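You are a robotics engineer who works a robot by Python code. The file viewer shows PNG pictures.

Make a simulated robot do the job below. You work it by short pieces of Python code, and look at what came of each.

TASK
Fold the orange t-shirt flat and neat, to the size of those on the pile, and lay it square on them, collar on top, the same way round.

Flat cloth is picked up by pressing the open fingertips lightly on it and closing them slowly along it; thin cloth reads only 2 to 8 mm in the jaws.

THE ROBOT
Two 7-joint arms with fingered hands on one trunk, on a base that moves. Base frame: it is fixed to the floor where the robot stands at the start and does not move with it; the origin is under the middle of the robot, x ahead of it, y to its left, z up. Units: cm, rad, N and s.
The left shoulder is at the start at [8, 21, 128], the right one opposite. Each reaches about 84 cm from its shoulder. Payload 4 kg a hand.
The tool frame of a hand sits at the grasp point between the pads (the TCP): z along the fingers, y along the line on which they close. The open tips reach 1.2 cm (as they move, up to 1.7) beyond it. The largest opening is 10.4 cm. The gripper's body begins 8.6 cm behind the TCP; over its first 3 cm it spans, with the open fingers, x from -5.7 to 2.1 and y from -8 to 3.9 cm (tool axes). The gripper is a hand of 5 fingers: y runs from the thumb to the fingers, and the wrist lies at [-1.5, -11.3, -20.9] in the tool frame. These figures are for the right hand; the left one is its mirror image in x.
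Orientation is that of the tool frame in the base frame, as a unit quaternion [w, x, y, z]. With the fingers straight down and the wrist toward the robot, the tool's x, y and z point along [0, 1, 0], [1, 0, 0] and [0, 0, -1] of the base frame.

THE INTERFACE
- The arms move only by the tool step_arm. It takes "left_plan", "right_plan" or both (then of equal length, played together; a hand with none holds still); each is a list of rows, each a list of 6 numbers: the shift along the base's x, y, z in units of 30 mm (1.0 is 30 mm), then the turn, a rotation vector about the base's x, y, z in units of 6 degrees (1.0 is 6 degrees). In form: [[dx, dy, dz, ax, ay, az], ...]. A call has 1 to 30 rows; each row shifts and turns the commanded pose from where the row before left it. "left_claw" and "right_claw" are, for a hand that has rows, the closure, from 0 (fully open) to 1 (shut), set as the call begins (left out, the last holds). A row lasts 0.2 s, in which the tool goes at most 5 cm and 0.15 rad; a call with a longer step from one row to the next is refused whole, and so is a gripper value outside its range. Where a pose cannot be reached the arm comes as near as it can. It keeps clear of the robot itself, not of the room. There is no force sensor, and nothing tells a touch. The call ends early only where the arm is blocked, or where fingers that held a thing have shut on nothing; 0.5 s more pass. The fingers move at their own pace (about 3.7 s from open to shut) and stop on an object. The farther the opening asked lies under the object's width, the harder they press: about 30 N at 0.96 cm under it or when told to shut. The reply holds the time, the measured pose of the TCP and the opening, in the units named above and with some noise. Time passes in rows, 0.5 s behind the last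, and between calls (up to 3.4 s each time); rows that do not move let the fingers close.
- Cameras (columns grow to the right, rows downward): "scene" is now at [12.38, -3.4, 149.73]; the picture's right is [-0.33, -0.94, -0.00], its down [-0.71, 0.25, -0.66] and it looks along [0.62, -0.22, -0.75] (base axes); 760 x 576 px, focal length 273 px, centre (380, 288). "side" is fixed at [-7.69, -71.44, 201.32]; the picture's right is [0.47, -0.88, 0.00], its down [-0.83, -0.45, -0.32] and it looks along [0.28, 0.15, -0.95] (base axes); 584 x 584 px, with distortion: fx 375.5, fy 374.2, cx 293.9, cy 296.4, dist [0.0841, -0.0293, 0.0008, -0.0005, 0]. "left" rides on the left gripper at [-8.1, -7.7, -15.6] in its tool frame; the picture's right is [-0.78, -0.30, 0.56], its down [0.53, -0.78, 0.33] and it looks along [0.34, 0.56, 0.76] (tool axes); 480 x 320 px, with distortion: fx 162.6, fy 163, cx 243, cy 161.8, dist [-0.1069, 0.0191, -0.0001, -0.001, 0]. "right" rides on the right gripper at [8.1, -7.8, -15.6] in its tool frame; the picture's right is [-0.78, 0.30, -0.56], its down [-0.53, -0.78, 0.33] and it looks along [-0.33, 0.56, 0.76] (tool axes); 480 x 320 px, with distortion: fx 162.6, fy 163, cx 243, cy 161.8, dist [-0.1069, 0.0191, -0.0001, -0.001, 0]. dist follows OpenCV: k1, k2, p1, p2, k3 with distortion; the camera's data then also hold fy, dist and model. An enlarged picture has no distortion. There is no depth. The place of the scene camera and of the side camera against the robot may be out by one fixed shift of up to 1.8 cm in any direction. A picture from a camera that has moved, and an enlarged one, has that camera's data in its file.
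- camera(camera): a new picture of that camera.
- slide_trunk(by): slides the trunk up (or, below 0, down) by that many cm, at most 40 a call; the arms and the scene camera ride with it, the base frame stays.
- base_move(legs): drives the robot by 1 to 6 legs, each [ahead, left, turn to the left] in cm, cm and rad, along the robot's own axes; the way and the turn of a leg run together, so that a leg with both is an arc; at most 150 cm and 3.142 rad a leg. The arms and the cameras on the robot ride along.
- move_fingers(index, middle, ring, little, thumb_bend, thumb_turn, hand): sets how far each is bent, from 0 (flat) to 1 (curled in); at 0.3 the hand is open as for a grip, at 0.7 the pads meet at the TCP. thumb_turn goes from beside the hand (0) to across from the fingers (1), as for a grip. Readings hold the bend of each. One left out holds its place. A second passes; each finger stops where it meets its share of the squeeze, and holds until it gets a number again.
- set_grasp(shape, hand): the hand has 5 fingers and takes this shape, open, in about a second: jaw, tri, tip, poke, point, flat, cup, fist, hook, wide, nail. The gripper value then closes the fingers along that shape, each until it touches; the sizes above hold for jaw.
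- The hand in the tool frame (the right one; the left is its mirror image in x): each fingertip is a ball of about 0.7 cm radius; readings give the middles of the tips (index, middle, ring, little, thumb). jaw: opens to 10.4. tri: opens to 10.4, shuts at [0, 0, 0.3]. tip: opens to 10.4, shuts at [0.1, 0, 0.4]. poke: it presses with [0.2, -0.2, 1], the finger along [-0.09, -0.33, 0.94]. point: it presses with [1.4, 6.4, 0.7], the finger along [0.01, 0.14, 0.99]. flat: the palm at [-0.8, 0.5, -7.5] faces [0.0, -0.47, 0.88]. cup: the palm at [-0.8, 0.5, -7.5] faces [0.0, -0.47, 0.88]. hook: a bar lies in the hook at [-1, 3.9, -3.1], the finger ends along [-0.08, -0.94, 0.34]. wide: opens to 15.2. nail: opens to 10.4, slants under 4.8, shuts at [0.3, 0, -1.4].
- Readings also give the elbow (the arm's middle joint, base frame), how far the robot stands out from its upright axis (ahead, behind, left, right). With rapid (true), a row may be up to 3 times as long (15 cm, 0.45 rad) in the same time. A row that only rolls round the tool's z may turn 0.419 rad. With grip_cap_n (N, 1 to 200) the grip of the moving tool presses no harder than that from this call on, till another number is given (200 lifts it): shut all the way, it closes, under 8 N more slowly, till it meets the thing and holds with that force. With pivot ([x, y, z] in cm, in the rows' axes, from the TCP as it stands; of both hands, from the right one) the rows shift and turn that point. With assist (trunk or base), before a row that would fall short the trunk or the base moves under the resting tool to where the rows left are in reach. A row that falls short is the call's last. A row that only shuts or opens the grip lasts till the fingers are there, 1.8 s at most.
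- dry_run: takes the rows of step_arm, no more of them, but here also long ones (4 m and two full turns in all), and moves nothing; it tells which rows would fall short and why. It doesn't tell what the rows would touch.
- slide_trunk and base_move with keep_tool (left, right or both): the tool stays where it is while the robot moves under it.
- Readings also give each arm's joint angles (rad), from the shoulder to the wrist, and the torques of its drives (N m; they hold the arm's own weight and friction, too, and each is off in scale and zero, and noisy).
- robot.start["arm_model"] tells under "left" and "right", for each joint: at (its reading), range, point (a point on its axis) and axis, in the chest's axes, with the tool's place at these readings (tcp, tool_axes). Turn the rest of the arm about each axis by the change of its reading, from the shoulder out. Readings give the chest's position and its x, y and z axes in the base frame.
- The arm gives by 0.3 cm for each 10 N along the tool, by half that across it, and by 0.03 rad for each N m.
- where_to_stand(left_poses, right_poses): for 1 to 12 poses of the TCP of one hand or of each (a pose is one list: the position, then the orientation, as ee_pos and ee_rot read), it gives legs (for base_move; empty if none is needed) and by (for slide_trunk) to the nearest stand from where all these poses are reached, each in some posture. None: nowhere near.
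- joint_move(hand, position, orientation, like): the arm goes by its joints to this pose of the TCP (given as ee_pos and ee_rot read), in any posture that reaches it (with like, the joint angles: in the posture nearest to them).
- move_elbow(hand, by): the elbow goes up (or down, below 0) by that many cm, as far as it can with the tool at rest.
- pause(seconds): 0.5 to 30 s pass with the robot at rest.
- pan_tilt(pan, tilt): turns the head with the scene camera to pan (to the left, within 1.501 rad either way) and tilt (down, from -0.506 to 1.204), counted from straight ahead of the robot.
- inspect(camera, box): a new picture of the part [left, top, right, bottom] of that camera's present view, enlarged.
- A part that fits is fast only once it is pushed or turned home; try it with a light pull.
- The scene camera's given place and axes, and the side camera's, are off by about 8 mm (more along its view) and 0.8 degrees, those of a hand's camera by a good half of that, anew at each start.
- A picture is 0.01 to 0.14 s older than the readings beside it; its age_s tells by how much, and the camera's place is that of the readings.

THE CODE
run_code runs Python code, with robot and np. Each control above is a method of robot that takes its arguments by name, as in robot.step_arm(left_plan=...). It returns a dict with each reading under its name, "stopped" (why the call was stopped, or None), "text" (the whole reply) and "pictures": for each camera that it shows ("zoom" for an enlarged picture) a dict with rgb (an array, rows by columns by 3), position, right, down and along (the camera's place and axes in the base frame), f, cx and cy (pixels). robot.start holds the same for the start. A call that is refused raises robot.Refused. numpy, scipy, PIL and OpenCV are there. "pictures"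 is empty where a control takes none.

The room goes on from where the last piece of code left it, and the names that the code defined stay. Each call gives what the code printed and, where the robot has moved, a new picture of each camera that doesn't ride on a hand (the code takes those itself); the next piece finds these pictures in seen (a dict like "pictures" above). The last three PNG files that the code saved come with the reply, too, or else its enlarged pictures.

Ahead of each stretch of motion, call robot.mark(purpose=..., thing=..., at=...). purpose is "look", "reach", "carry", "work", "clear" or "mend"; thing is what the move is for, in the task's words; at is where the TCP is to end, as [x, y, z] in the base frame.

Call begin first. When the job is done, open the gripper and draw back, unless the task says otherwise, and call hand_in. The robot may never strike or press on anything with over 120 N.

Request:
begin()

```text
The code runs in /workdir/runs/start0.
clock: 0.0
left_ee_pos: [45.66, 7.91, 107.15]
left_ee_rot: [-0.001, 0.707, 0.707, 0.0]
left_finger_gap: 10.36
left_shape: jaw
left_bend: [0.3, 0.3, 0.3, 0.3, 0.3, 0.97]
left_fingertips: [[-0.66, 5.82, 0.21], [1.12, 6.01, 0.44], [2.78, 6.0, -0.02], [4.24, 5.7, -1.98], [0.01, -5.97, 0.24]]
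left_joint angles: [-1.182, 0.838, 0.962, 2.019, -0.756, -1.691, -0.264]
left_joint torques: [-0.37, 8.19, -2.97, 2.36, 0.17, 0.79, 0.01]
left_elbow: [14.6, 0.5, 107.1]
right_ee_pos: [35.5, -34.34, 102.66]
right_ee_rot: [-0.001, 0.708, 0.706, -0.001]
right_finger_gap: 10.36
right_shape: jaw
right_bend: [0.3, 0.3, 0.3, 0.3, 0.3, 0.97]
right_fingertips: [[0.57, 5.82, 0.31], [-1.04, 5.93, 0.43], [-2.9, 5.88, 0.0], [-4.28, 5.71, -1.9], [0.0, -5.94, 0.17]]
right_joint angles: [1.625, 0.41, -0.993, 2.255, 0.684, -1.784, -0.175]
right_joint torques: [-0.12, 7.02, 1.85, 4.5, 0.14, 0.84, 0.05]
right_elbow: [5.7, -31.9, 100.1]
trunk travel left (down, up): [-65.5, 18.5]
robot x, y, heading: [0.16, 0.06, -0.002]
stands out: [53.0, 27.0, 30.0, 40.0]
chest position: [0.21, -0.15, 128.02]
chest axes: [[1.0, 0.0, -0.0016], [0.0, 1.0, 0.0012], [0.0016, -0.0012, 1.0]]
head pan, tilt: [-0.34, 0.852]
at 0 s; pictures: scene, side
```

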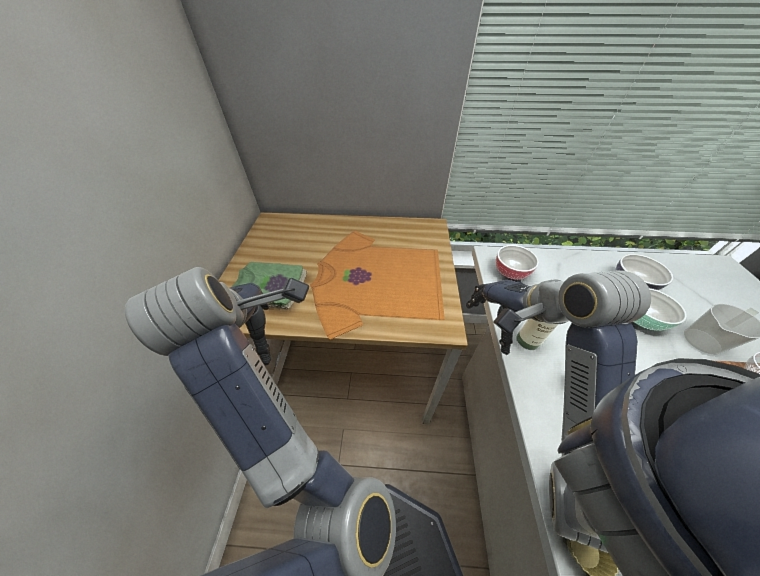

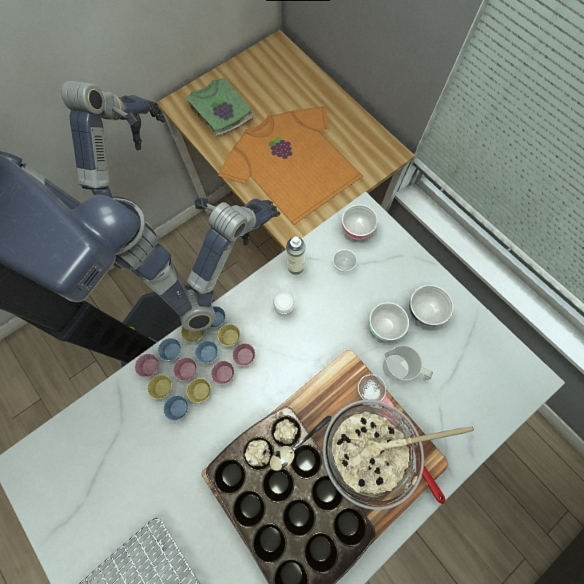

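```python
import numpy as np, cv2, os
from PIL import Image
print(robot.start.keys())
for k,v in robot.start['pictures'].items():
    print(k,{a:b for a,b in v.items() if a!='rgb'})
print(robot.start['arm_model'])
z1=robot.inspect(camera='scene',box=[210,190,480,370])
print(z1['text'])
z2=robot.inspect(camera='side',box=[150,40,400,260])
print(z2['text'])
for z in (z1,z2):
    print({a:b for a,b in z['pictures']['zoom'].items() if a!='rgb'}, z['pictures']['zoom']['rgb'].shape)
```

```text
dict_keys(['stopped', 'text', 'clock', 'left_ee_pos', 'left_ee_rot', 'left_finger_gap', 'left_shape', 'left_bend', 'left_fingertips', 'left_joint angles', 'left_joint torques', 'left_elbow', 'right_ee_pos', 'right_ee_rot', 'right_finger_gap', 'right_shape', 'right_bend', 'right_fingertips', 'right_joint angles', 'right_joint torques', 'right_elbow', 'trunk travel left (down, up)', 'robot x, y, heading', 'stands out', 'chest position', 'chest axes', 'head pan, tilt', 'pictures', 'arm_model'])
scene {'position': array([ 12.38,  -3.4 , 149.73]), 'right': array([-3.333e-01, -9.428e-01, -6.000e-04]), 'down': array([-0.7108,  0.2517, -0.6568]), 'along': array([ 0.6194, -0.2185, -0.7541]), 'f': 272.8, 'cx': 380.0, 'cy': 288.0, 'age_s': 0.054}
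right {'position': array([ 27.85, -26.27, 118.13]), 'right': array([ 0.2947, -0.7763,  0.5572]), 'down': array([-0.7782, -0.5334, -0.3316]), 'along': array([ 0.5545, -0.3359, -0.7613]), 'f': 162.6, 'cx': 243.0, 'cy': 161.8, 'fy': 163.0, 'dist': array([-1.069e-01,  1.910e-02, -1.000e-04, -1.000e-03,  0.000e+00]), 'model': 'radial', 'age_s': 0.041}
left {'position': array([ 38.01,  -0.23, 122.71]), 'right': array([-0.296 , -0.7752, -0.5581]), 'down': array([-0.7775,  0.5349, -0.3307]), 'along': array([ 0.5548,  0.336 , -0.761 ]), 'f': 162.6, 'cx': 243.0, 'cy': 161.8, 'fy': 163.0, 'dist': array([-1.069e-01,  1.910e-02, -1.000e-04, -1.000e-03,  0.000e+00]), 'model': 'radial', 'age_s': 0.045}
side {'position': array([ -7.69, -71.44, 201.32]), 'right': array([ 0.4739, -0.8806,  0.    ]), 'down': array([-0.8343, -0.4489, -0.3201]), 'along': array([ 0.2819,  0.1517, -0.9474]), 'f': 375.5, 'cx': 293.9, 'cy': 296.4, 'fy': 374.2, 'dist': array([ 0.0841, -0.0293,  0.0008, -0.0005,  0.    ]), 'model': 'radial', 'age_s': 0.033}
{'left': {'at': [-1.18194, 0.83758, 0.96133, 2.01917, -0.75643, -1.69157, -0.26407], 'range': [[-1.8675, 1.8675], [-1.15192, 2.16421], [-2.56563, 2.56563], [0.03491, 2.56563], [-2.86234, 2.86234], [-2.00713, 2.00713], [-3.00197, 3.00197]], 'point': [[7.78, 21.16, 7.0], [7.79, 21.15, 0.0], [10.33, 14.96, -6.01], [14.47, 0.59, -20.9], [19.81, 4.36, -13.59], [33.92, 9.65, 0.17], [38.14, 9.65, -5.42]], 'axis': [[-0.0016, 0.0012, 1.0], [-0.9253, -0.3791, -0.0011], [-0.2828, 0.6883, 0.668], [-0.3227, -0.7241, 0.6095], [-0.6914, -0.2595, -0.6743], [0.2089, -0.9652, 0.1572], [-0.6033, -0.0007, 0.7975]], 'slides': [False, False, False, False, False, False, False], 'tcp': [45.3, 8.16, -20.73], 'tool_axes': [[-0.0008, 1.0, 0.0002], [1.0, 0.0008, 0.0019], [0.0019, 0.0002,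 -1.0]]}, 'right': {'at': [1.62473, 0.41068, -0.99327, 2.25531, 0.68504, -1.78373, -0.17488], 'range': [[-1.8675, 1.8675], [-1.15192, 2.16421], [-2.56563, 2.56563], [0.03491, 2.56563], [-2.86234, 2.86234], [-2.00713, 2.00713], [-3.00197, 3.00197]], 'point': [[7.78, -20.84, 7.05], [7.79, -20.85, 0.05], [7.61, -24.45, -8.2], [5.57, -31.75, -27.89], [10.72, -32.07, -19.55], [23.77, -35.52, -4.25], [27.99, -35.55, -9.83]], 'axis': [[0.0016, -0.0012, -1.0], [-0.9985, 0.0539, -0.0017], [-0.02, -0.3997, -0.9164], [-0.5872, -0.7372, 0.3343], [0.6396, -0.1694, 0.7498], [-0.1408, -0.9847, -0.1023], [0.6035, -0.0034, -0.7973]], 'slides': [False, False, False, False, False, False, False], 'tcp': [35.16, -34.1, -25.15], 'tool_axes': [[0.002, 1.0, -0.0027], [1.0, -0.002, 0.0022], [0.0022, -0.0027, -1.0]]}}
2.81 times; it has an f, cx and cy of its own
2.36 times; it has an f, cx and cy of its own
{'position': array([ 12.38,  -3.4 , 149.73]), 'right': array([-3.333e-01, -9.428e-01, -6.000e-04]), 'down': array([-0.7108,  0.2517, -0.6568]), 'along': array([ 0.6194, -0.2185, -0.7541]), 'f': 767.9, 'cx': 478.5, 'cy': 310.5, 'age_s': 0.054} (576, 760, 3)
{'position': array([ -7.69, -71.44, 201.32]), 'right': array([ 0.4739, -0.8806,  0.    ]), 'down': array([-0.8343, -0.4489, -0.3201]), 'along': array([ 0.2819,  0.1517, -0.9474]), 'f': 885.9, 'cx': 335.3, 'cy': 629.2, 'age_s': 0.033} (584, 584, 3)
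at 0 s; pictures: 002_zoom.png, 003_zoom.png
```

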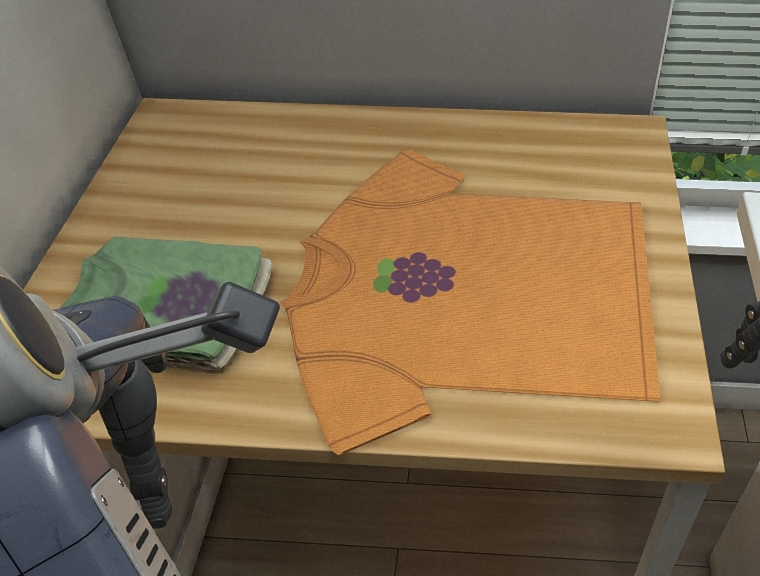

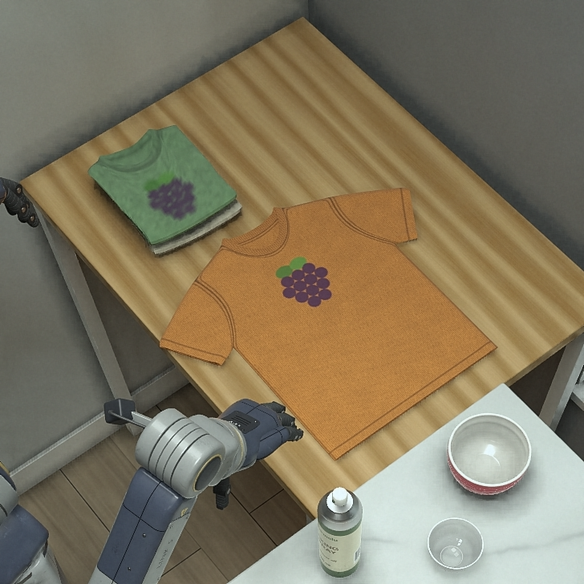

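```python
def ray(cam,uv):
    uv=np.array(uv,float).reshape(-1,2)
    fx=cam['f']; fy=cam.get('fy',fx)
    K=np.array([[fx,0,cam['cx']],[0,fy,cam['cy']],[0,0,1]])
    if 'dist' in cam:
        n=cv2.undistortPoints(uv.reshape(-1,1,2),K,np.array(cam['dist'])).reshape(-1,2)
    else:
        n=(uv-[cam['cx'],cam['cy']])/[fx,fy]
    d=n[:,:1]*cam['right']+n[:,1:]*cam['down']+cam['along']
    return d/np.linalg.norm(d,axis=1,keepdims=True)
def onz(cam,uv,z):
    d=ray(cam,uv); p=cam['position']
    t=(z-p[2])/d[:,2]
    return p+d*t[:,None]
def tri(obs):
    A=np.zeros((3,3));b=np.zeros(3)
    for cam,uv in obs:
        d=ray(cam,uv)[0];M=np.eye(3)-np.outer(d,d);A+=M;b+=M@cam['position']
    p=np.linalg.solve(A,b)
    res=[np.linalg.norm(np.cross(p-c['position'],ray(c,uv)[0])) for c,uv in obs]
    return p,res
def proj(cam,P):
    P=np.array(P,float).reshape(-1,3)-cam['position']
    x=P@cam['right'];y=P@cam['down'];z=P@cam['along']
    x=x/z;y=y/z
    if 'dist' in cam:
        k1,k2,p1,p2,k3=cam['dist'];r2=x*x+y*y
        f=1+k1*r2+k2*r2*r2+k3*r2**3
        x,y=x*f+2*p1*x*y+p2*(r2+2*x*x),y*f+p1*(r2+2*y*y)+2*p2*x*y
    return np.stack([x*cam['f']+cam['cx'],y*cam.get('fy',cam['f'])+cam['cy']],1)
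S=z1['pictures']['zoom'];D=z2['pictures']['zoom']
pairs={'table far left':((143,98),(303,17)),'hem far':((641,203),(497,347)),'hem near':((660,401),(336,459)),
'sl far top':((406,150),(409,187)),'sl far bot':((465,178),(417,238)),'sl near top':((337,455),(160,347)),'sl near bot':((431,412),(223,365)),
'grape tip':((448,272),(325,299)),'pile far hem':((260,247),(237,195))}
for k,(a,b) in pairs.items():
    p,r=tri([(S,a),(D,b)]);print(k,p.round(1),np.round(r,2))
z3=robot.inspect(camera='side',box=[175,60,275,160])
for c in ('left','right'):
    Image.fromarray(robot.start['pictures'][c]['rgb']).resize((960,640),Image.LANCZOS).save(f'{c}.png')
Image.fromarray(z3['pictures']['zoom']['rgb']).save('pile.png')
```

```text
table far left [135.8  12.7  76.9] [0.52 0.52]
hem far [ 83.3 -52.3  78.6] [0.91 0.91]
hem near [ 52.5 -38.8  78.6] [0.96 0.96]
sl far top [106.9 -24.5  77.8] [0.85 0.85]
sl far bot [ 97.3 -30.8  78.1] [0.88 0.88]
sl near top [58.  -3.1 77.7] [0.61 0.61]
sl near bot [ 59.7 -14.2  78. ] [0.64 0.64]
grape tip [ 79.3 -22.6  78.1] [0.38 0.38]
pile far hem [88.8 -0.4 81.1] [0.45 0.45]
at 0 s; pictures: left.png, right.png, pile.png
```

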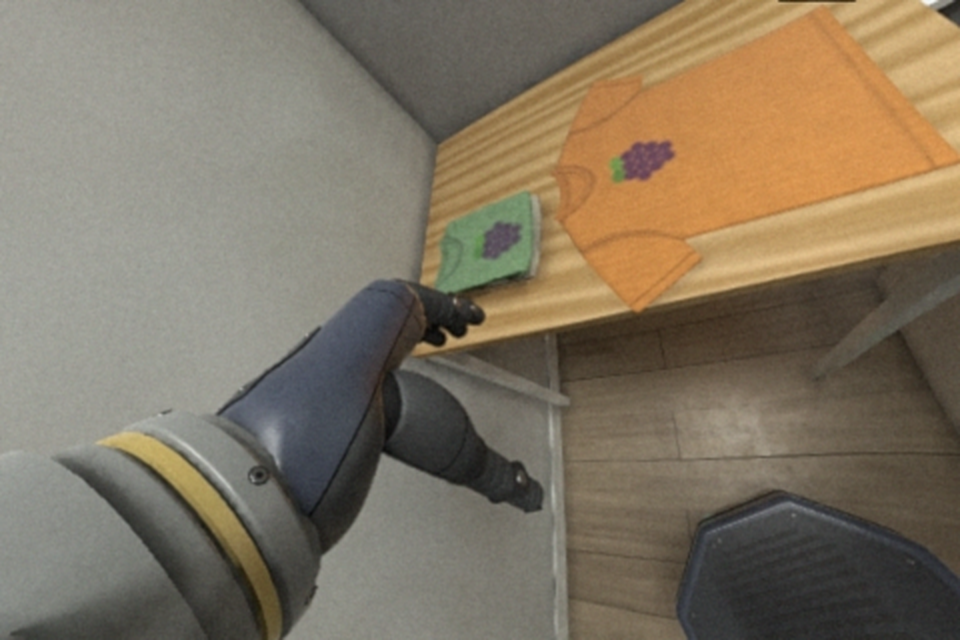

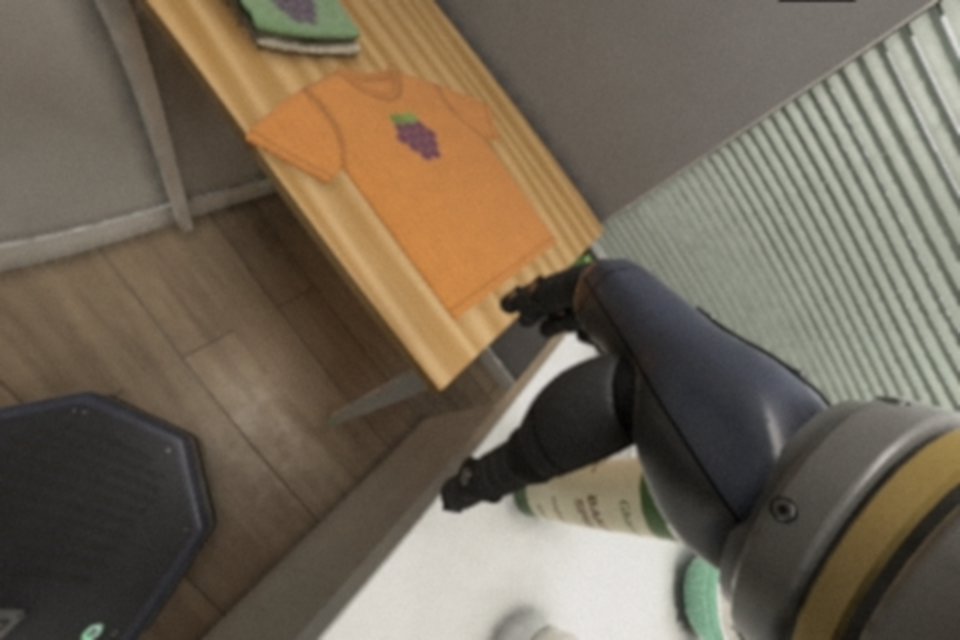

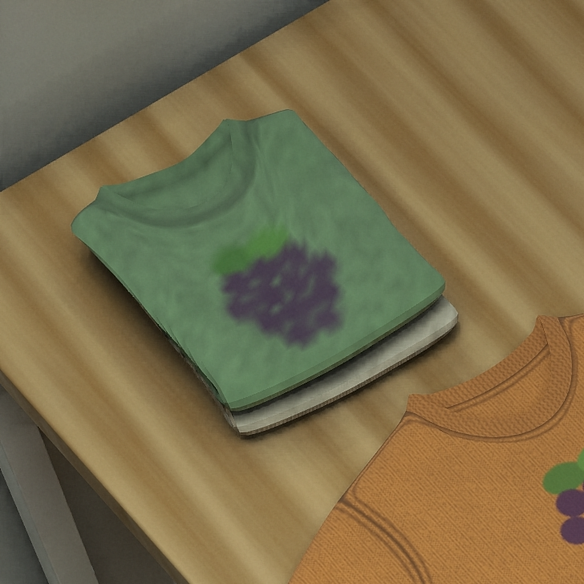

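```python
L0=robot.start['pictures']['left'];R0=robot.start['pictures']['right']
SC0=robot.start['pictures']['scene'];SD0=robot.start['pictures']['side']
h=lambda u,v:(u/2,v/2)
pts={'hem near':dict(S=(660,401),D=(336,459),L=h(957,160),R=h(456,318)),
'hem far':dict(S=(641,203),D=(497,347),L=h(822,8),R=h(554,242)),
'sl near top':dict(S=(337,455),D=(160,347),L=h(637,311),R=h(246,137)),
'sl near bot':dict(S=(431,412),D=(223,365),L=h(702,258),R=h(331,182)),
'sl far bot':dict(S=(465,178),D=(417,238),L=h(641,79),R=h(499,137)),
'table nr':dict(S=(723,473),R=h(440,390)),
'table fl':dict(S=(143,98),D=(303,17),L=h(438,143)),
}
cams=dict(S=S,D=D,L=L0,R=R0)
for k,o in pts.items():
    p,r=tri([(cams[c],uv) for c,uv in o.items()]);print(k,p.round(1),np.round(r,2))
    if 'L' in o and 'R' in o:
        p,r=tri([(cams[c],uv) for c,uv in o.items() if c in 'LR']);print('   LR',p.round(1),np.round(r,2))
def ortho(cam,z,x0=30,x1=145,y0=-80,y1=50,s=7):
    xs=np.arange(x1,x0,-1/s);ys=np.arange(y1,y0,-1/s)
    X,Y=np.meshgrid(xs,ys,indexing='ij')
    uv=proj(cam,np.stack([X.ravel(),Y.ravel(),np.full(X.size,z)],1)).reshape(X.shape+(2,)).astype(np.float32)
    im=cv2.remap(np.ascontiguousarray(cam['rgb']),uv[...,0]-0.5,uv[...,1]-0.5,cv2.INTER_CUBIC)
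    for x in range(int(np.ceil(x0/10))*10,int(x1),10):
        r=int((x1-x)*s);cv2.line(im,(0,r),(im.shape[1],r),(255,255,255),1);cv2.putText(im,str(x),(2,r-2),0,0.45,(255,255,0),1)
    for y in range(int(np.ceil(y0/10))*10,int(y1),10):
        c=int((y1-y)*s);cv2.line(im,(c,0),(c,im.shape[0]),(255,255,255),1);cv2.putText(im,str(y),(c+2,12),0,0.45,(255,255,0),1)
    return im
Image.fromarray(ortho(S,77.5)).save('oS.png');Image.fromarray(ortho(D,77.5)).save('oD.png')
```

```text
hem near [ 53.  -38.6  78.6] [1.4  0.54 0.44 1.1 ]
   LR [ 53.2 -38.1  79.2] [0.69 0.69]
hem far [ 83.7 -52.   78.5] [1.29 0.62 0.72 1.11]
   LR [ 82.8 -50.8  79.5] [0.77 0.77]
sl near top [57.4 -3.  79.4] [1.04 0.84 0.6  1.24]
   LR [57.1 -2.8 80.8] [0.67 0.67]
sl near bot [ 59.5 -13.9  79. ] [1.03 0.64 0.92 1.45]
   LR [ 59.1 -13.5  80.3] [1.04 1.04]
sl far bot [ 97.2 -30.1  79.2] [1.75 0.69 1.38 2.21]
   LR [ 96.4 -29.1  80.5] [1.54 1.54]
table nr [ 43.1 -41.6  76.6] [0.89 0.89]
table fl [136.1  13.   76.8] [0.81 0.29 0.61]
at 0 s; pictures: oS.png, oD.png
```

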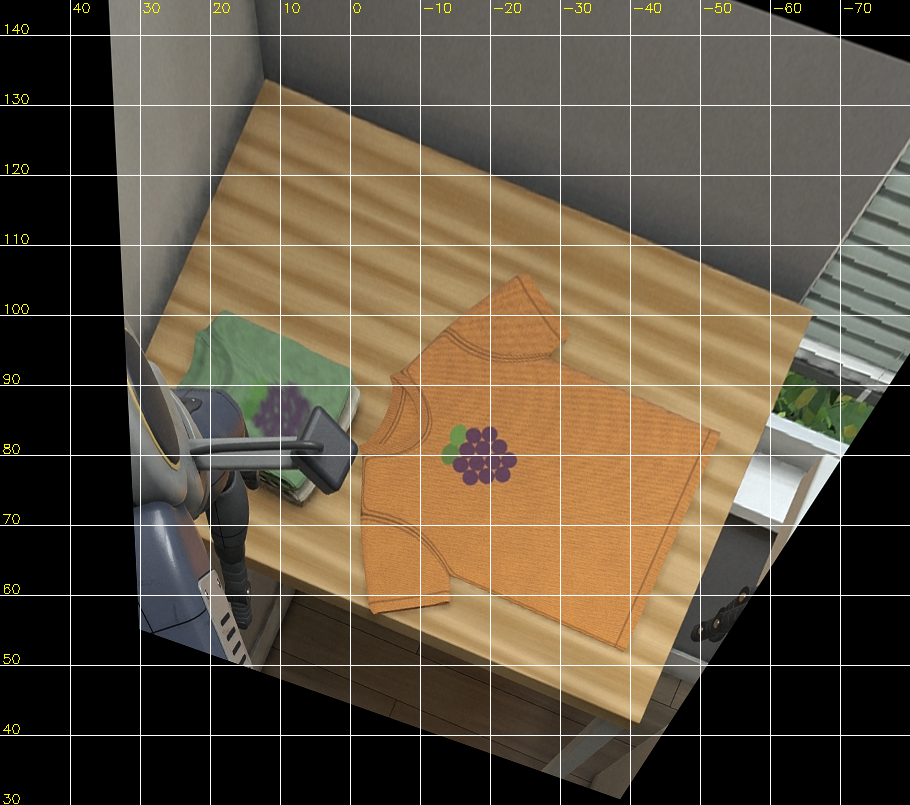

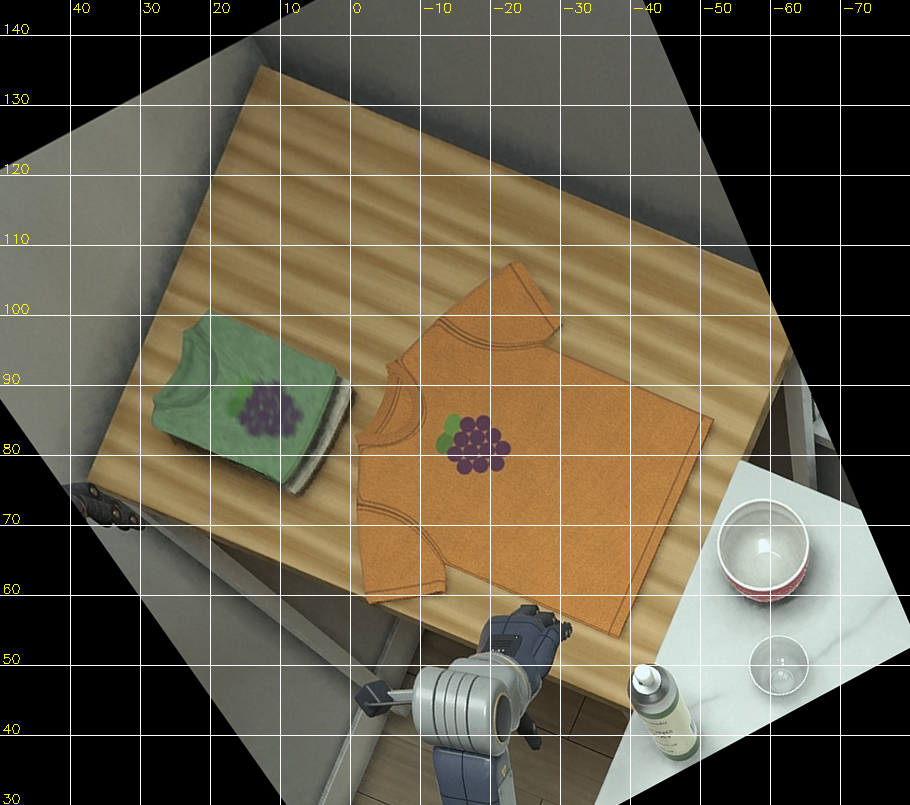

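```python
za=robot.inspect(camera='scene',box=[295,252,375,312])
zb=robot.inspect(camera='scene',box=[300,295,380,355])
zc=robot.inspect(camera='side',box=[210,100,300,190])
```

```text
at 0 s; pictures: 005_zoom.png, 006_zoom.png, 007_zoom.png
```

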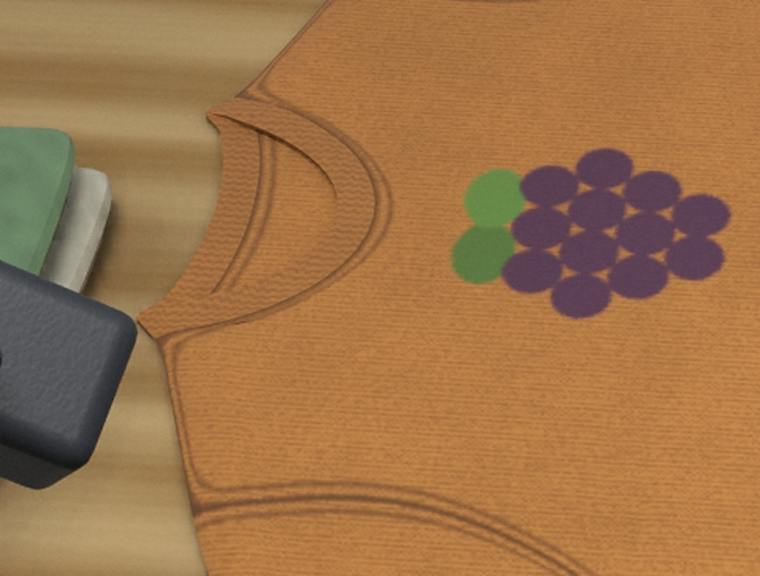

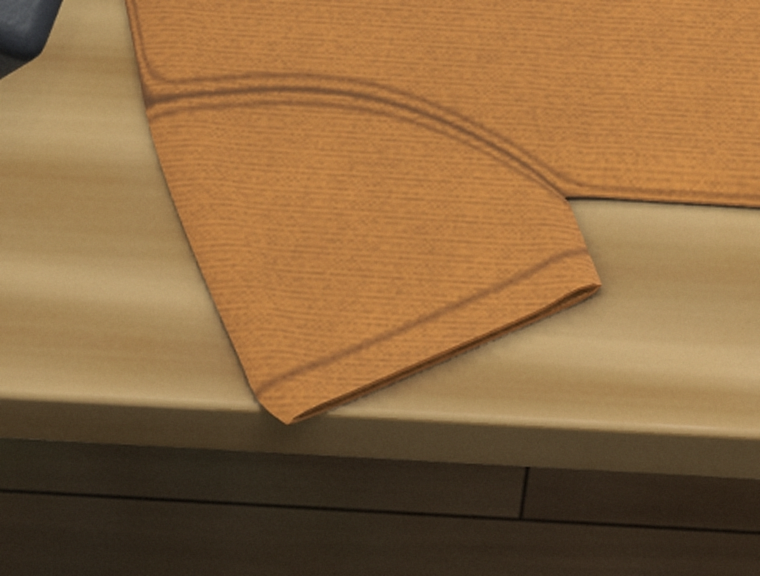

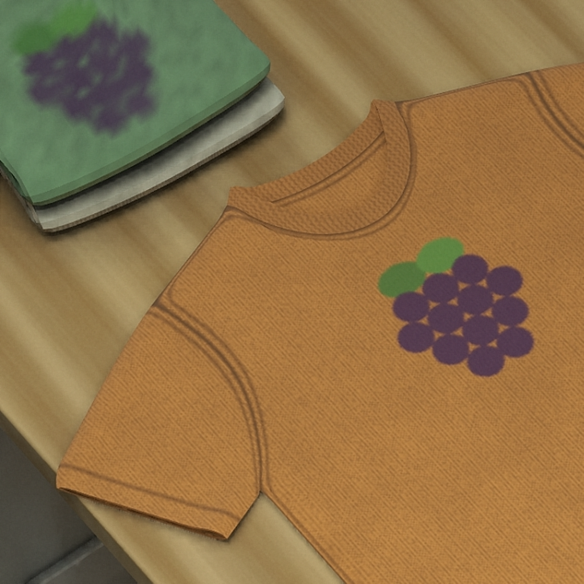

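```python
th=np.radians(-22.7); ea=np.array([np.cos(th),np.sin(th),0]); eb=np.array([-np.sin(th),np.cos(th),0]); ez=np.array([0,0,1.])
RT=np.stack([ea,eb,ez],1)
T=lambda p:np.array(p)@RT      # base -> table axes
B=lambda p:np.array(p,float)@RT.T   # table -> base
def orthoT(cam,z,a0=45,a1=125,b0=-30,b1=70,s=9,grid=10,lines=True):
    As=a1-(np.arange(int((a1-a0)*s))+.5)/s;Bs=b1-(np.arange(int((b1-b0)*s))+.5)/s
    X,Y=np.meshgrid(As,Bs,indexing='ij')
    P=B(np.stack([X.ravel(),Y.ravel(),np.full(X.size,z)],1))
    uv=proj(cam,P); dd=(P-cam['position']); cz=dd@cam['along']/np.linalg.norm(dd,axis=1)
    uv[cz<0.35]=-100
    uv=uv.reshape(X.shape+(2,)).astype(np.float32)
    im=cv2.remap(np.ascontiguousarray(cam['rgb']),uv[...,0]-0.5,uv[...,1]-0.5,cv2.INTER_CUBIC)
    if lines:
        ov=im.copy()
        for x in range(int(np.ceil(a0/grid))*grid,int(a1)+1,grid):
            r=int((a1-x)*s);cv2.line(ov,(0,r),(im.shape[1],r),(255,255,255),1)
        for y in range(int(np.ceil(b0/grid))*grid,int(b1)+1,grid):
            c=int((b1-y)*s);cv2.line(ov,(c,0),(c,im.shape[0]),(255,255,255),1)
        im=cv2.addWeighted(im,.6,ov,.4,0)
        for x in range(int(np.ceil(a0/grid))*grid,int(a1)+1,grid):
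            cv2.putText(im,str(x),(2,int((a1-x)*s)-2),0,0.45,(255,255,0),1)
        for y in range(int(np.ceil(b0/grid))*grid,int(b1)+1,grid):
            cv2.putText(im,str(y),(int((b1-y)*s)+2,12),0,0.45,(255,255,0),1)
    return im
for k,(a,b) in {'counter corner':((474,247),(365,193)),'red bowl':((517,256),(359,220)),}.items():
    p,r=tri([(SC0,a),(SD0,b)]);print(k,T(p).round(1),np.round(r,2))
print('floor/wall left',T(onz(SC0,[(245,485),(222,560)],0)).round(1))
print('counter foot',T(onz(SC0,[(465,390),(488,570)],0)).round(1))
print('leg foot',T(onz(SC0,[(427,422)],0)).round(1))
print('bottle top',T(tri([(SD0,(295,240)),(R0,(290,200))])[0]))
Image.fromarray(orthoT(SD0,90,-60,130,-110,80,5)).save('o1.png')
Image.fromarray(orthoT(SC0,0,-40,130,-70,90,5)).save('o2.png')
Image.fromarray(orthoT(D,78)).save('o3.png')
```

```text
counter corner [ 86.5 -26.   89.1] [0.66 0.66]
red bowl [ 74.5 -34.6  96.1] [0.46 0.46]
floor/wall left [[23.  62.7  0. ]
 [-0.8 62.6  0. ]]
counter foot [[ 71.4 -41.7   0. ]
 [  2.3 -40.3   0. ]]
leg foot [[ 53.8 -19.9   0. ]]
bottle top [ 54.96785772 -27.25270638  98.19792868]
at 0 s; pictures: o1.png, o2.png, o3.png
```

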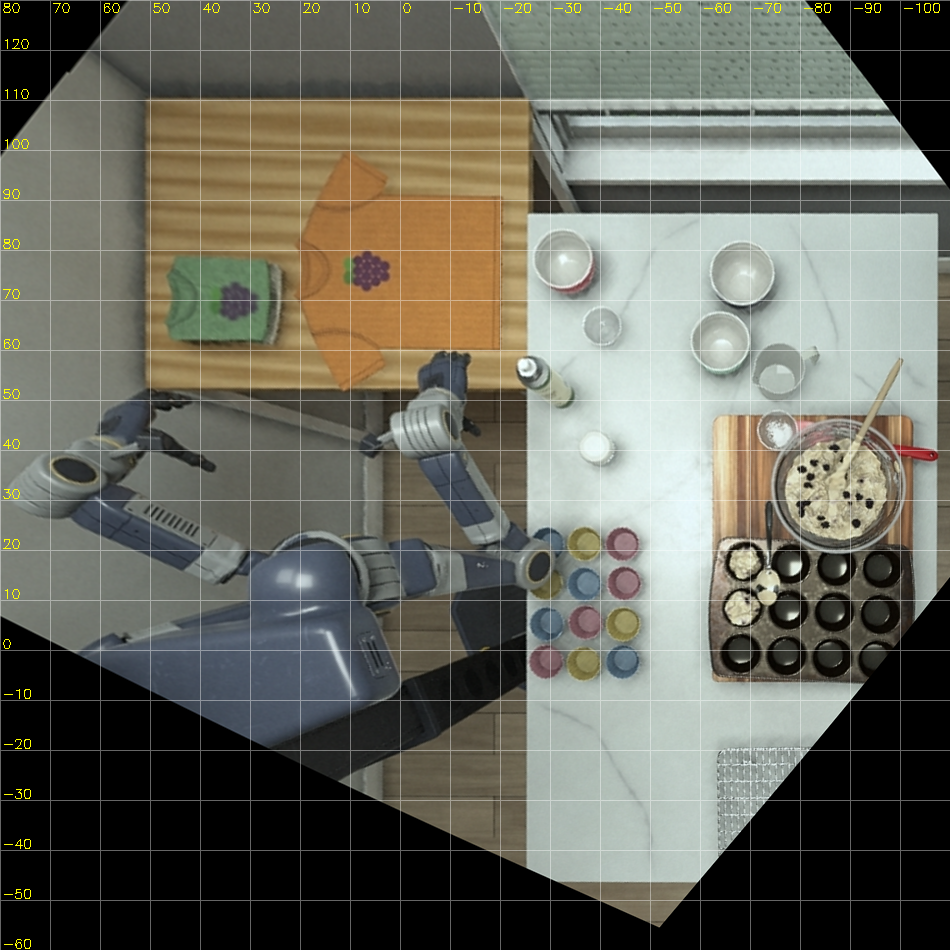

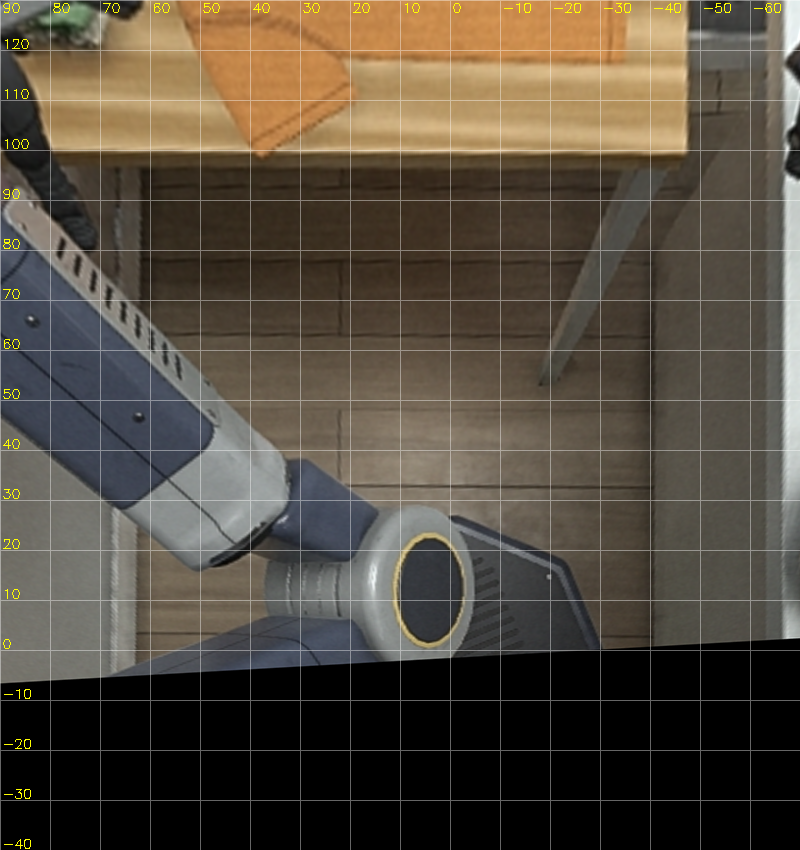

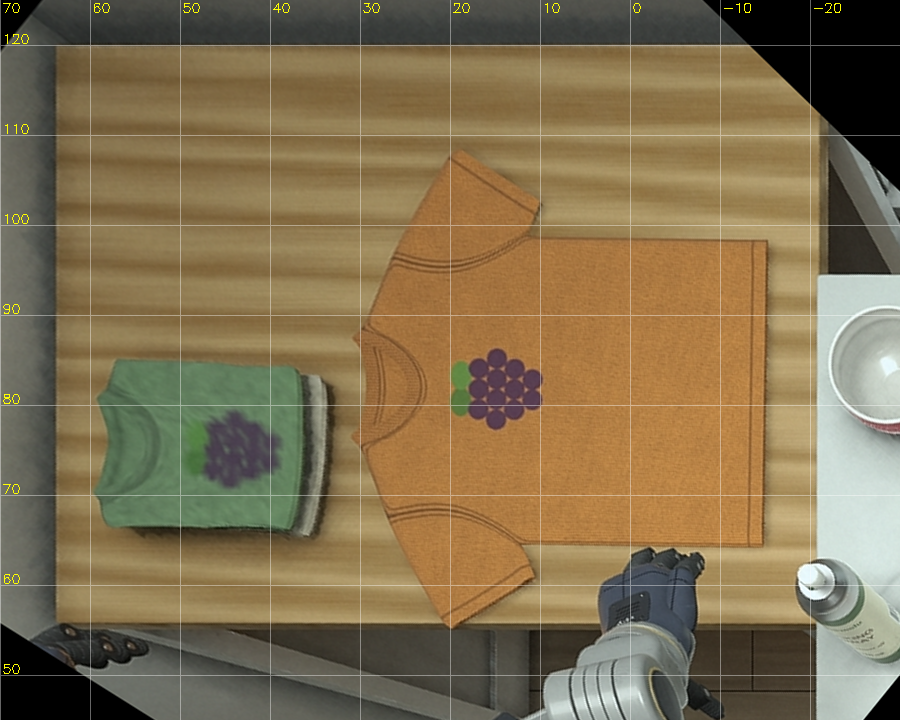

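```python
from scipy.spatial.transform import Rotation as Rot, Slerp
from scipy.optimize import least_squares
AM=robot.start['arm_model']
def fk(side,q):
    m=AM[side];R=np.eye(3);t=np.zeros(3);pts=[]
    for i in range(7):
        p=np.array(m['point'][i]);ax=np.array(m['axis'][i]);ax=ax/np.linalg.norm(ax)
        pts.append(R@p+t)
        Ri=Rot.from_rotvec(ax*(q[i]-m['at'][i])).as_matrix()
        t=R@(p-Ri@p)+t;R=R@Ri
    return R@np.array(m['tcp'])+t, R@np.array(m['tool_axes']).T, np.array(pts)
for s in('left','right'):
    p,R,pts=fk(s,AM[s]['at']);print(p,R.round(2),np.linalg.norm(pts[3]-pts[1]),np.linalg.norm(pts[5]-pts[3]))
Rdown=np.array([[0,1,0],[1,0,0],[0,0,-1.]]).T
def Rtool(yaw=0,ta=0,tb=0):
    # in table axes: yaw about z, then tilt about a, about b (deg)
    return Rot.from_euler('y',tb,degrees=True).as_matrix()@Rot.from_euler('x',ta,degrees=True).as_matrix()@Rot.from_euler('z',yaw,degrees=True).as_matrix()@Rdown
def ik(side,stand,p,R,q0,w=0.03):
    # stand=(a,b,heading deg,chest z) ; p,R in table axes
    Rc=Rot.from_euler('z',stand[2],degrees=True).as_matrix();c=np.array([stand[0],stand[1],stand[3]])
    pc=Rc.T@(np.array(p)-c);Rcc=Rc.T@R
    rg=np.array(AM[side]['range']);q0=np.clip(q0,rg[:,0]+.051,rg[:,1]-.051)
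    def f(q):
        pp,RR,_=fk(side,q)
        return np.r_[pp-pc,20*Rot.from_matrix(RR@Rcc.T).as_rotvec(),w*(q-q0)]
    r=least_squares(f,q0,bounds=(rg[:,0]+.05,rg[:,1]-.05),max_nfev=60)
    _,_,pts=fk(side,r.x)
    return r.x,np.linalg.norm(r.fun[:6]),pts@Rc.T+c
def path_test(side,stand,poses,q0=None,n=4,show=True):
    q=np.array(AM[side]['at']) if q0 is None else q0
    out=[]
    for p,R in poses:
        q,e,pts=ik(side,stand,p,R,q)
        out.append((q,e,pts))
        if show: print(side,np.round(p),'err %.2f'%e,'q',q.round(2),'elb',pts[3].round(),'wr',pts[5].round())
    return out
for stand in [(34,8,-20,124),(34,10,0,124)]:
    print(stand)
    path_test('left',stand,[((80,10,100),Rtool(-20)),((96,-13,79),Rtool(-45)),((96,-12,100),Rtool(-45)),((96,-10,126),Rtool(-45)),((96,10,105),Rtool(-45)),((96,30,80),Rtool(-45))])
    path_test('right',stand,[((66,-15,100),Rtool(0)),((66,-13,79),Rtool(0)),((66,-12,100),Rtool(0)),((66,-10,126),Rtool(0)),((66,10,105),Rtool(20)),((66,30,80),Rtool(45))])
```

```text
[ 45.3    8.16 -20.73] [[-0.  1.  0.]
 [ 1.  0.  0.]
 [ 0.  0. -1.]] 30.069020602606926 30.072096701094857
[ 35.16 -34.1  -25.15] [[ 0.  1.  0.]
 [ 1. -0. -0.]
 [-0.  0. -1.]] 30.07294465129745 30.071622836155683
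(34, 8, -20, 124)
left [ 80  10 100] err 0.00 q [-1.06  0.68  1.17  2.2  -0.49 -1.74 -0.5 ] elb [ 50.   7. 100.] wr [ 70.  15. 121.]
left [ 96 -13  79] err 0.00 q [-0.6   0.93  1.05  0.67 -0.44 -0.78 -0.61] elb [ 61.   5. 105.] wr [ 89.  -4. 100.]
left [ 96 -12 100] err 0.00 q [-0.66  1.13  0.87  1.08 -0.48 -1.34 -0.55] elb [ 61.   2. 110.] wr [ 89.  -3. 121.]
left [ 96 -10 126] err 0.00 q [-0.47  1.68  0.59  0.83 -0.53 -1.74 -0.4 ] elb [ 68.   2. 126.] wr [ 89.  -1. 147.]
left [ 96  10 105] err 0.00 q [-0.36  1.09  0.89  1.51 -0.32 -1.82 -0.97] elb [ 67.   7. 109.] wr [ 89.  19. 126.]
left [96 30 80] err 0.00 q [ 0.1   0.74  1.13  1.12 -0.01 -1.47 -1.55] elb [ 67.  19. 101.] wr [ 89.  39. 101.]
right [ 66 -15 100] err 0.00 q [ 0.76  0.55 -1.15  2.3   0.42 -1.81  0.41] elb [ 39. -29.  98.] wr [ 55. -16. 121.]
right [ 66 -13  79] err 0.00 q [ 0.55 -0.34 -0.66  1.9  -0.01 -1.01 -0.33] elb [26. -6. 96.] wr [ 55. -14. 100.]
right [ 66 -12 100] err 0.00 q [ 0.2   0.32 -0.64  2.31  0.12 -1.92  0.21] elb [ 40. -19.  95.] wr [ 55. -13. 121.]
right [ 66 -10 126] err 0.00 q [ 0.5   1.86 -0.74  1.93  1.54 -1.96  1.09] elb [ 53. -37. 131.] wr [ 55. -12. 147.]
right [ 66  10 105] err 0.00 q [-0.08  1.47 -1.43  2.01  0.91 -1.59  1.32] elb [ 62. -24. 121.] wr [ 56.   5. 126.]
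right [66 30 80] err 0.00 q [-0.67  1.07 -1.72  1.11  0.58 -0.83  1.07] elb [ 60.  -8. 110.] wr [ 59.  21. 101.]
(34, 10, 0, 124)
left [ 80  10 100] err 0.00 q [-1.25  0.79  0.98  1.87 -0.54 -1.61 -0.37] elb [ 47.  11. 102.] wr [ 70.  15. 121.]
left [ 96 -13  79] err 3.08 q [-0.69  1.14  1.2   0.08 -0.95 -0.46 -0.34] elb [ 61.  13. 111.] wr [ 86.  -2. 100.]
left [ 96 -12 100] err 0.00 q [-0.78  1.43  1.09  0.36 -0.84 -0.99 -0.38] elb [ 62.   9. 119.] wr [ 89.  -3. 121.]
left [ 96 -10 126] err 1.13 q [-0.64  1.93  1.1   0.08 -0.99 -1.3  -0.22] elb [ 64.  13. 134.] wr [ 88.  -0. 146.]
left [ 96  10 105] err 0.00 q [-0.78  1.44  1.29  1.11 -0.76 -1.44 -1.05] elb [ 61.   9. 120.] wr [ 89.  19. 126.]
left [96 30 80] err 0.00 q [-0.3   1.04  1.49  0.84 -0.43 -1.22 -1.59] elb [ 66.  22. 109.] wr [ 89.  39. 101.]
right [ 66 -15 100] err 0.20 q [ 1.63  0.31 -1.3   2.52  0.48 -1.9   0.07] elb [ 39. -20.  95.] wr [ 55. -17. 121.]
right [ 66 -13  79] err 0.00 q [ 1.13 -0.63 -0.44  2.06  0.24 -1.02 -0.9 ] elb [ 33.   6. 101.] wr [ 55. -15. 100.]
right [ 66 -12 100] err 0.85 q [ 1.34  0.27 -1.2   2.52  0.33 -1.96  0.15] elb [ 42. -19.  95.] wr [ 56. -14. 121.]
right [ 66 -10 126] err 0.00 q [ 1.14  1.9  -0.53  2.11  1.84 -1.96  1.13] elb [ 53. -38. 132.] wr [ 55. -12. 147.]
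right [ 66  10 105] err 0.00 q [ 0.31  1.54 -1.46  2.29  0.97 -1.69  1.57] elb [ 70. -22. 123.] wr [ 56.   5. 126.]
right [66 30 80] err 0.00 q [-0.25  1.09 -1.9   1.42  0.43 -0.98  1.38] elb [ 68.  -6. 111.] wr [ 59.  21. 101.]
at 0 s; pictures: none, as the robot has not moved
```

```python
ST=dict(robot.start)
def q2R(q): return Rot.from_quat([q[1],q[2],q[3],q[0]]).as_matrix()
def cur(side,st=None):
    st=st or ST
    return T(st[side+'_ee_pos']), RT.T@q2R(st[side+'_ee_rot'])
def stand_now(st=None):
    st=st or ST
    x,y,hd=st['robot x, y, heading'];p=T([x,y,0])
    return (p[0],p[1],np.degrees(hd-th),st['chest position'][2])
def rows_from(p0,R0,poses):
    rows=[]
    for p,R in poses:
        p=np.array(p,float)
        rows.append(list(B(p-p0)/3)+list(B(Rot.from_matrix(R@R0.T).as_rotvec())/np.radians(6)))
        p0,R0=p,R
    return [[float(x) for x in r] for r in rows]
def dry(stand,L,Rr,verbose=False):
    sn=stand_now()
    if stand is None: stand=sn
    M=Rot.from_euler('z',sn[2]-stand[2],degrees=True).as_matrix()
    f=lambda ps:[(M@(np.array(p,float)-[stand[0],stand[1],stand[3]])+[sn[0],sn[1],sn[3]],M@R) for p,R in ps]
    kw={}
    if L: kw['left_plan']=rows_from(*cur('left'),f(L))
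    if Rr: kw['right_plan']=rows_from(*cur('right'),f(Rr))
    r=robot.dry_run(**kw)
    if verbose: print(r)
    return r['text']
print(stand_now())
Lp=[((96,-13,90),Rtool(-45)),((96,-13,79),Rtool(-45)),((96,-12,100),Rtool(-45,0,-10)),((95,-10,126),Rtool(-45,0,-25)),((95,10,103),Rtool(-45,0,-10)),((95,30,80),Rtool(-45))]
Rp=[((66,-13,90),Rtool(0)),((66,-13,79),Rtool(0)),((66,-12,100),Rtool(0)),((65,-10,126),Rtool(0,0,-15)),((65,10,103),Rtool(20)),((65,30,80),Rtool(45))]
print(dry((32,12,-20,126),Lp,Rp,True))
```

```text
(np.float64(0.12445173177354031), np.float64(0.11709725213926576), np.float64(22.585408440973836), 128.02)
{'stopped': None, 'text': 'every row is in reach\nleft fingertips at the last pose, as now bent (base frame): [[58.2, 35.5, 81.8], [59.0, 37.0, 81.7], [59.8, 38.5, 82.1], [60.2, 40.0, 84.0], [47.8, 41.0, 81.9]]\nright fingertips at the last pose, as now bent (base frame): [[26.9, 33.8, 81.8], [28.5, 33.2, 81.7], [30.0, 32.5, 82.1], [31.3, 31.7, 84.0], [22.5, 23.0, 81.9]]', 'every row is in reach': '', 'left fingertips at the last pose, as now bent (base frame)': [[58.2, 35.5, 81.8], [59.0, 37.0, 81.7], [59.8, 38.5, 82.1], [60.2, 40.0, 84.0], [47.8, 41.0, 81.9]], 'right fingertips at the last pose, as now bent (base frame)': [[26.9, 33.8, 81.8], [28.5, 33.2, 81.7], [30.0, 32.5, 82.1], [31.3, 31.7, 84.0], [22.5, 23.0, 81.9]], 'pictures': {}}
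every row is in reach
left fingertips at the last pose, as now bent (base frame): [[58.2, 35.5, 81.8], [59.0, 37.0, 81.7], [59.8, 38.5, 82.1], [60.2, 40.0, 84.0], [47.8, 41.0, 81.9]]
right fingertips at the last pose, as now bent (base frame): [[26.9, 33.8, 81.8], [28.5, 33.2, 81.7], [30.0, 32.5, 82.1], [31.3, 31.7, 84.0], [22.5, 23.0, 81.9]]
at 0 s; pictures: scene, side
```

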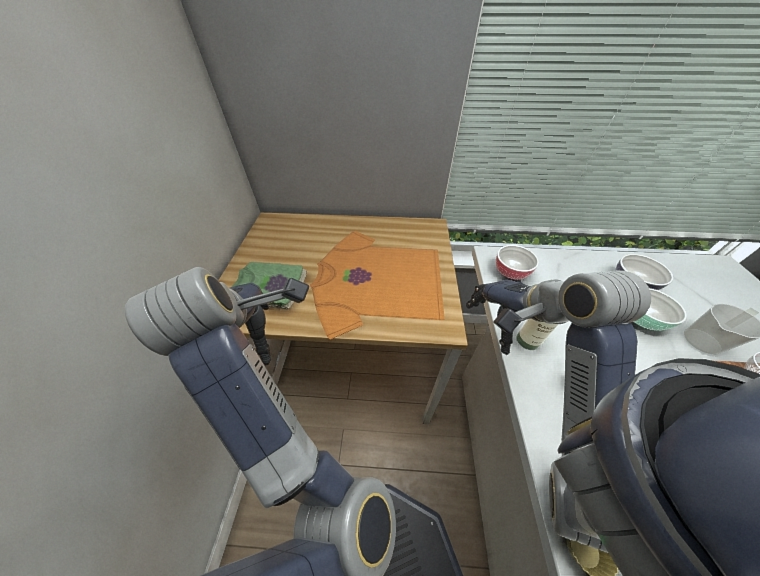

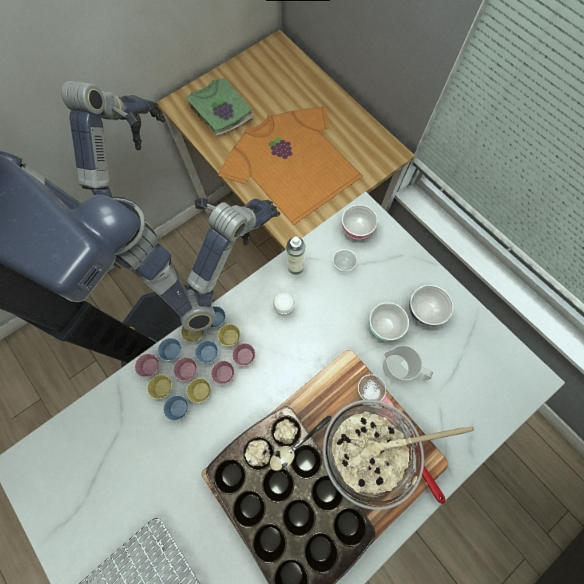

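```python
print(dry((32,12,-20,126),[((80,0,95),Rtool(-20))],[((80,-3,95),Rtool(-20))]))
zb=robot.inspect(camera='side',box=[255,190,385,320])['pictures']['zoom']
Image.fromarray(zb['rgb']).save('b.png')
zs=robot.inspect(camera='scene',box=[460,230,620,370])['pictures']['zoom']
Image.fromarray(zs['rgb']).save('b2.png')
zr=robot.inspect(camera='side',box=[0,60,300,380])['pictures']['zoom']
Image.fromarray(zr['rgb']).save('b3.png')
```

```text
right hand would fall short: row 1 (row 1: the arm would meet the other arm; short by 1.9 cm and 0.0 rad; another posture of the arm reaches the last pose; with assist the robot looks for a place from which the rows are in reach)
left fingertips at the last pose, as now bent (base frame): [[55.1, 4.6, 96.8], [55.2, 6.3, 96.7], [55.3, 8.0, 97.1], [55.0, 9.5, 99.0], [43.4, 5.2, 96.9]]
right fingertips at the last pose, as now bent (base frame): [[56.1, 3.0, 96.8], [56.2, 1.3, 96.7], [56.2, -0.4, 97.1], [56.0, -1.9, 99.0], [44.4, 2.4, 96.9]]
at 0 s; pictures: scene, side, b.png, b2.png, b3.png
```

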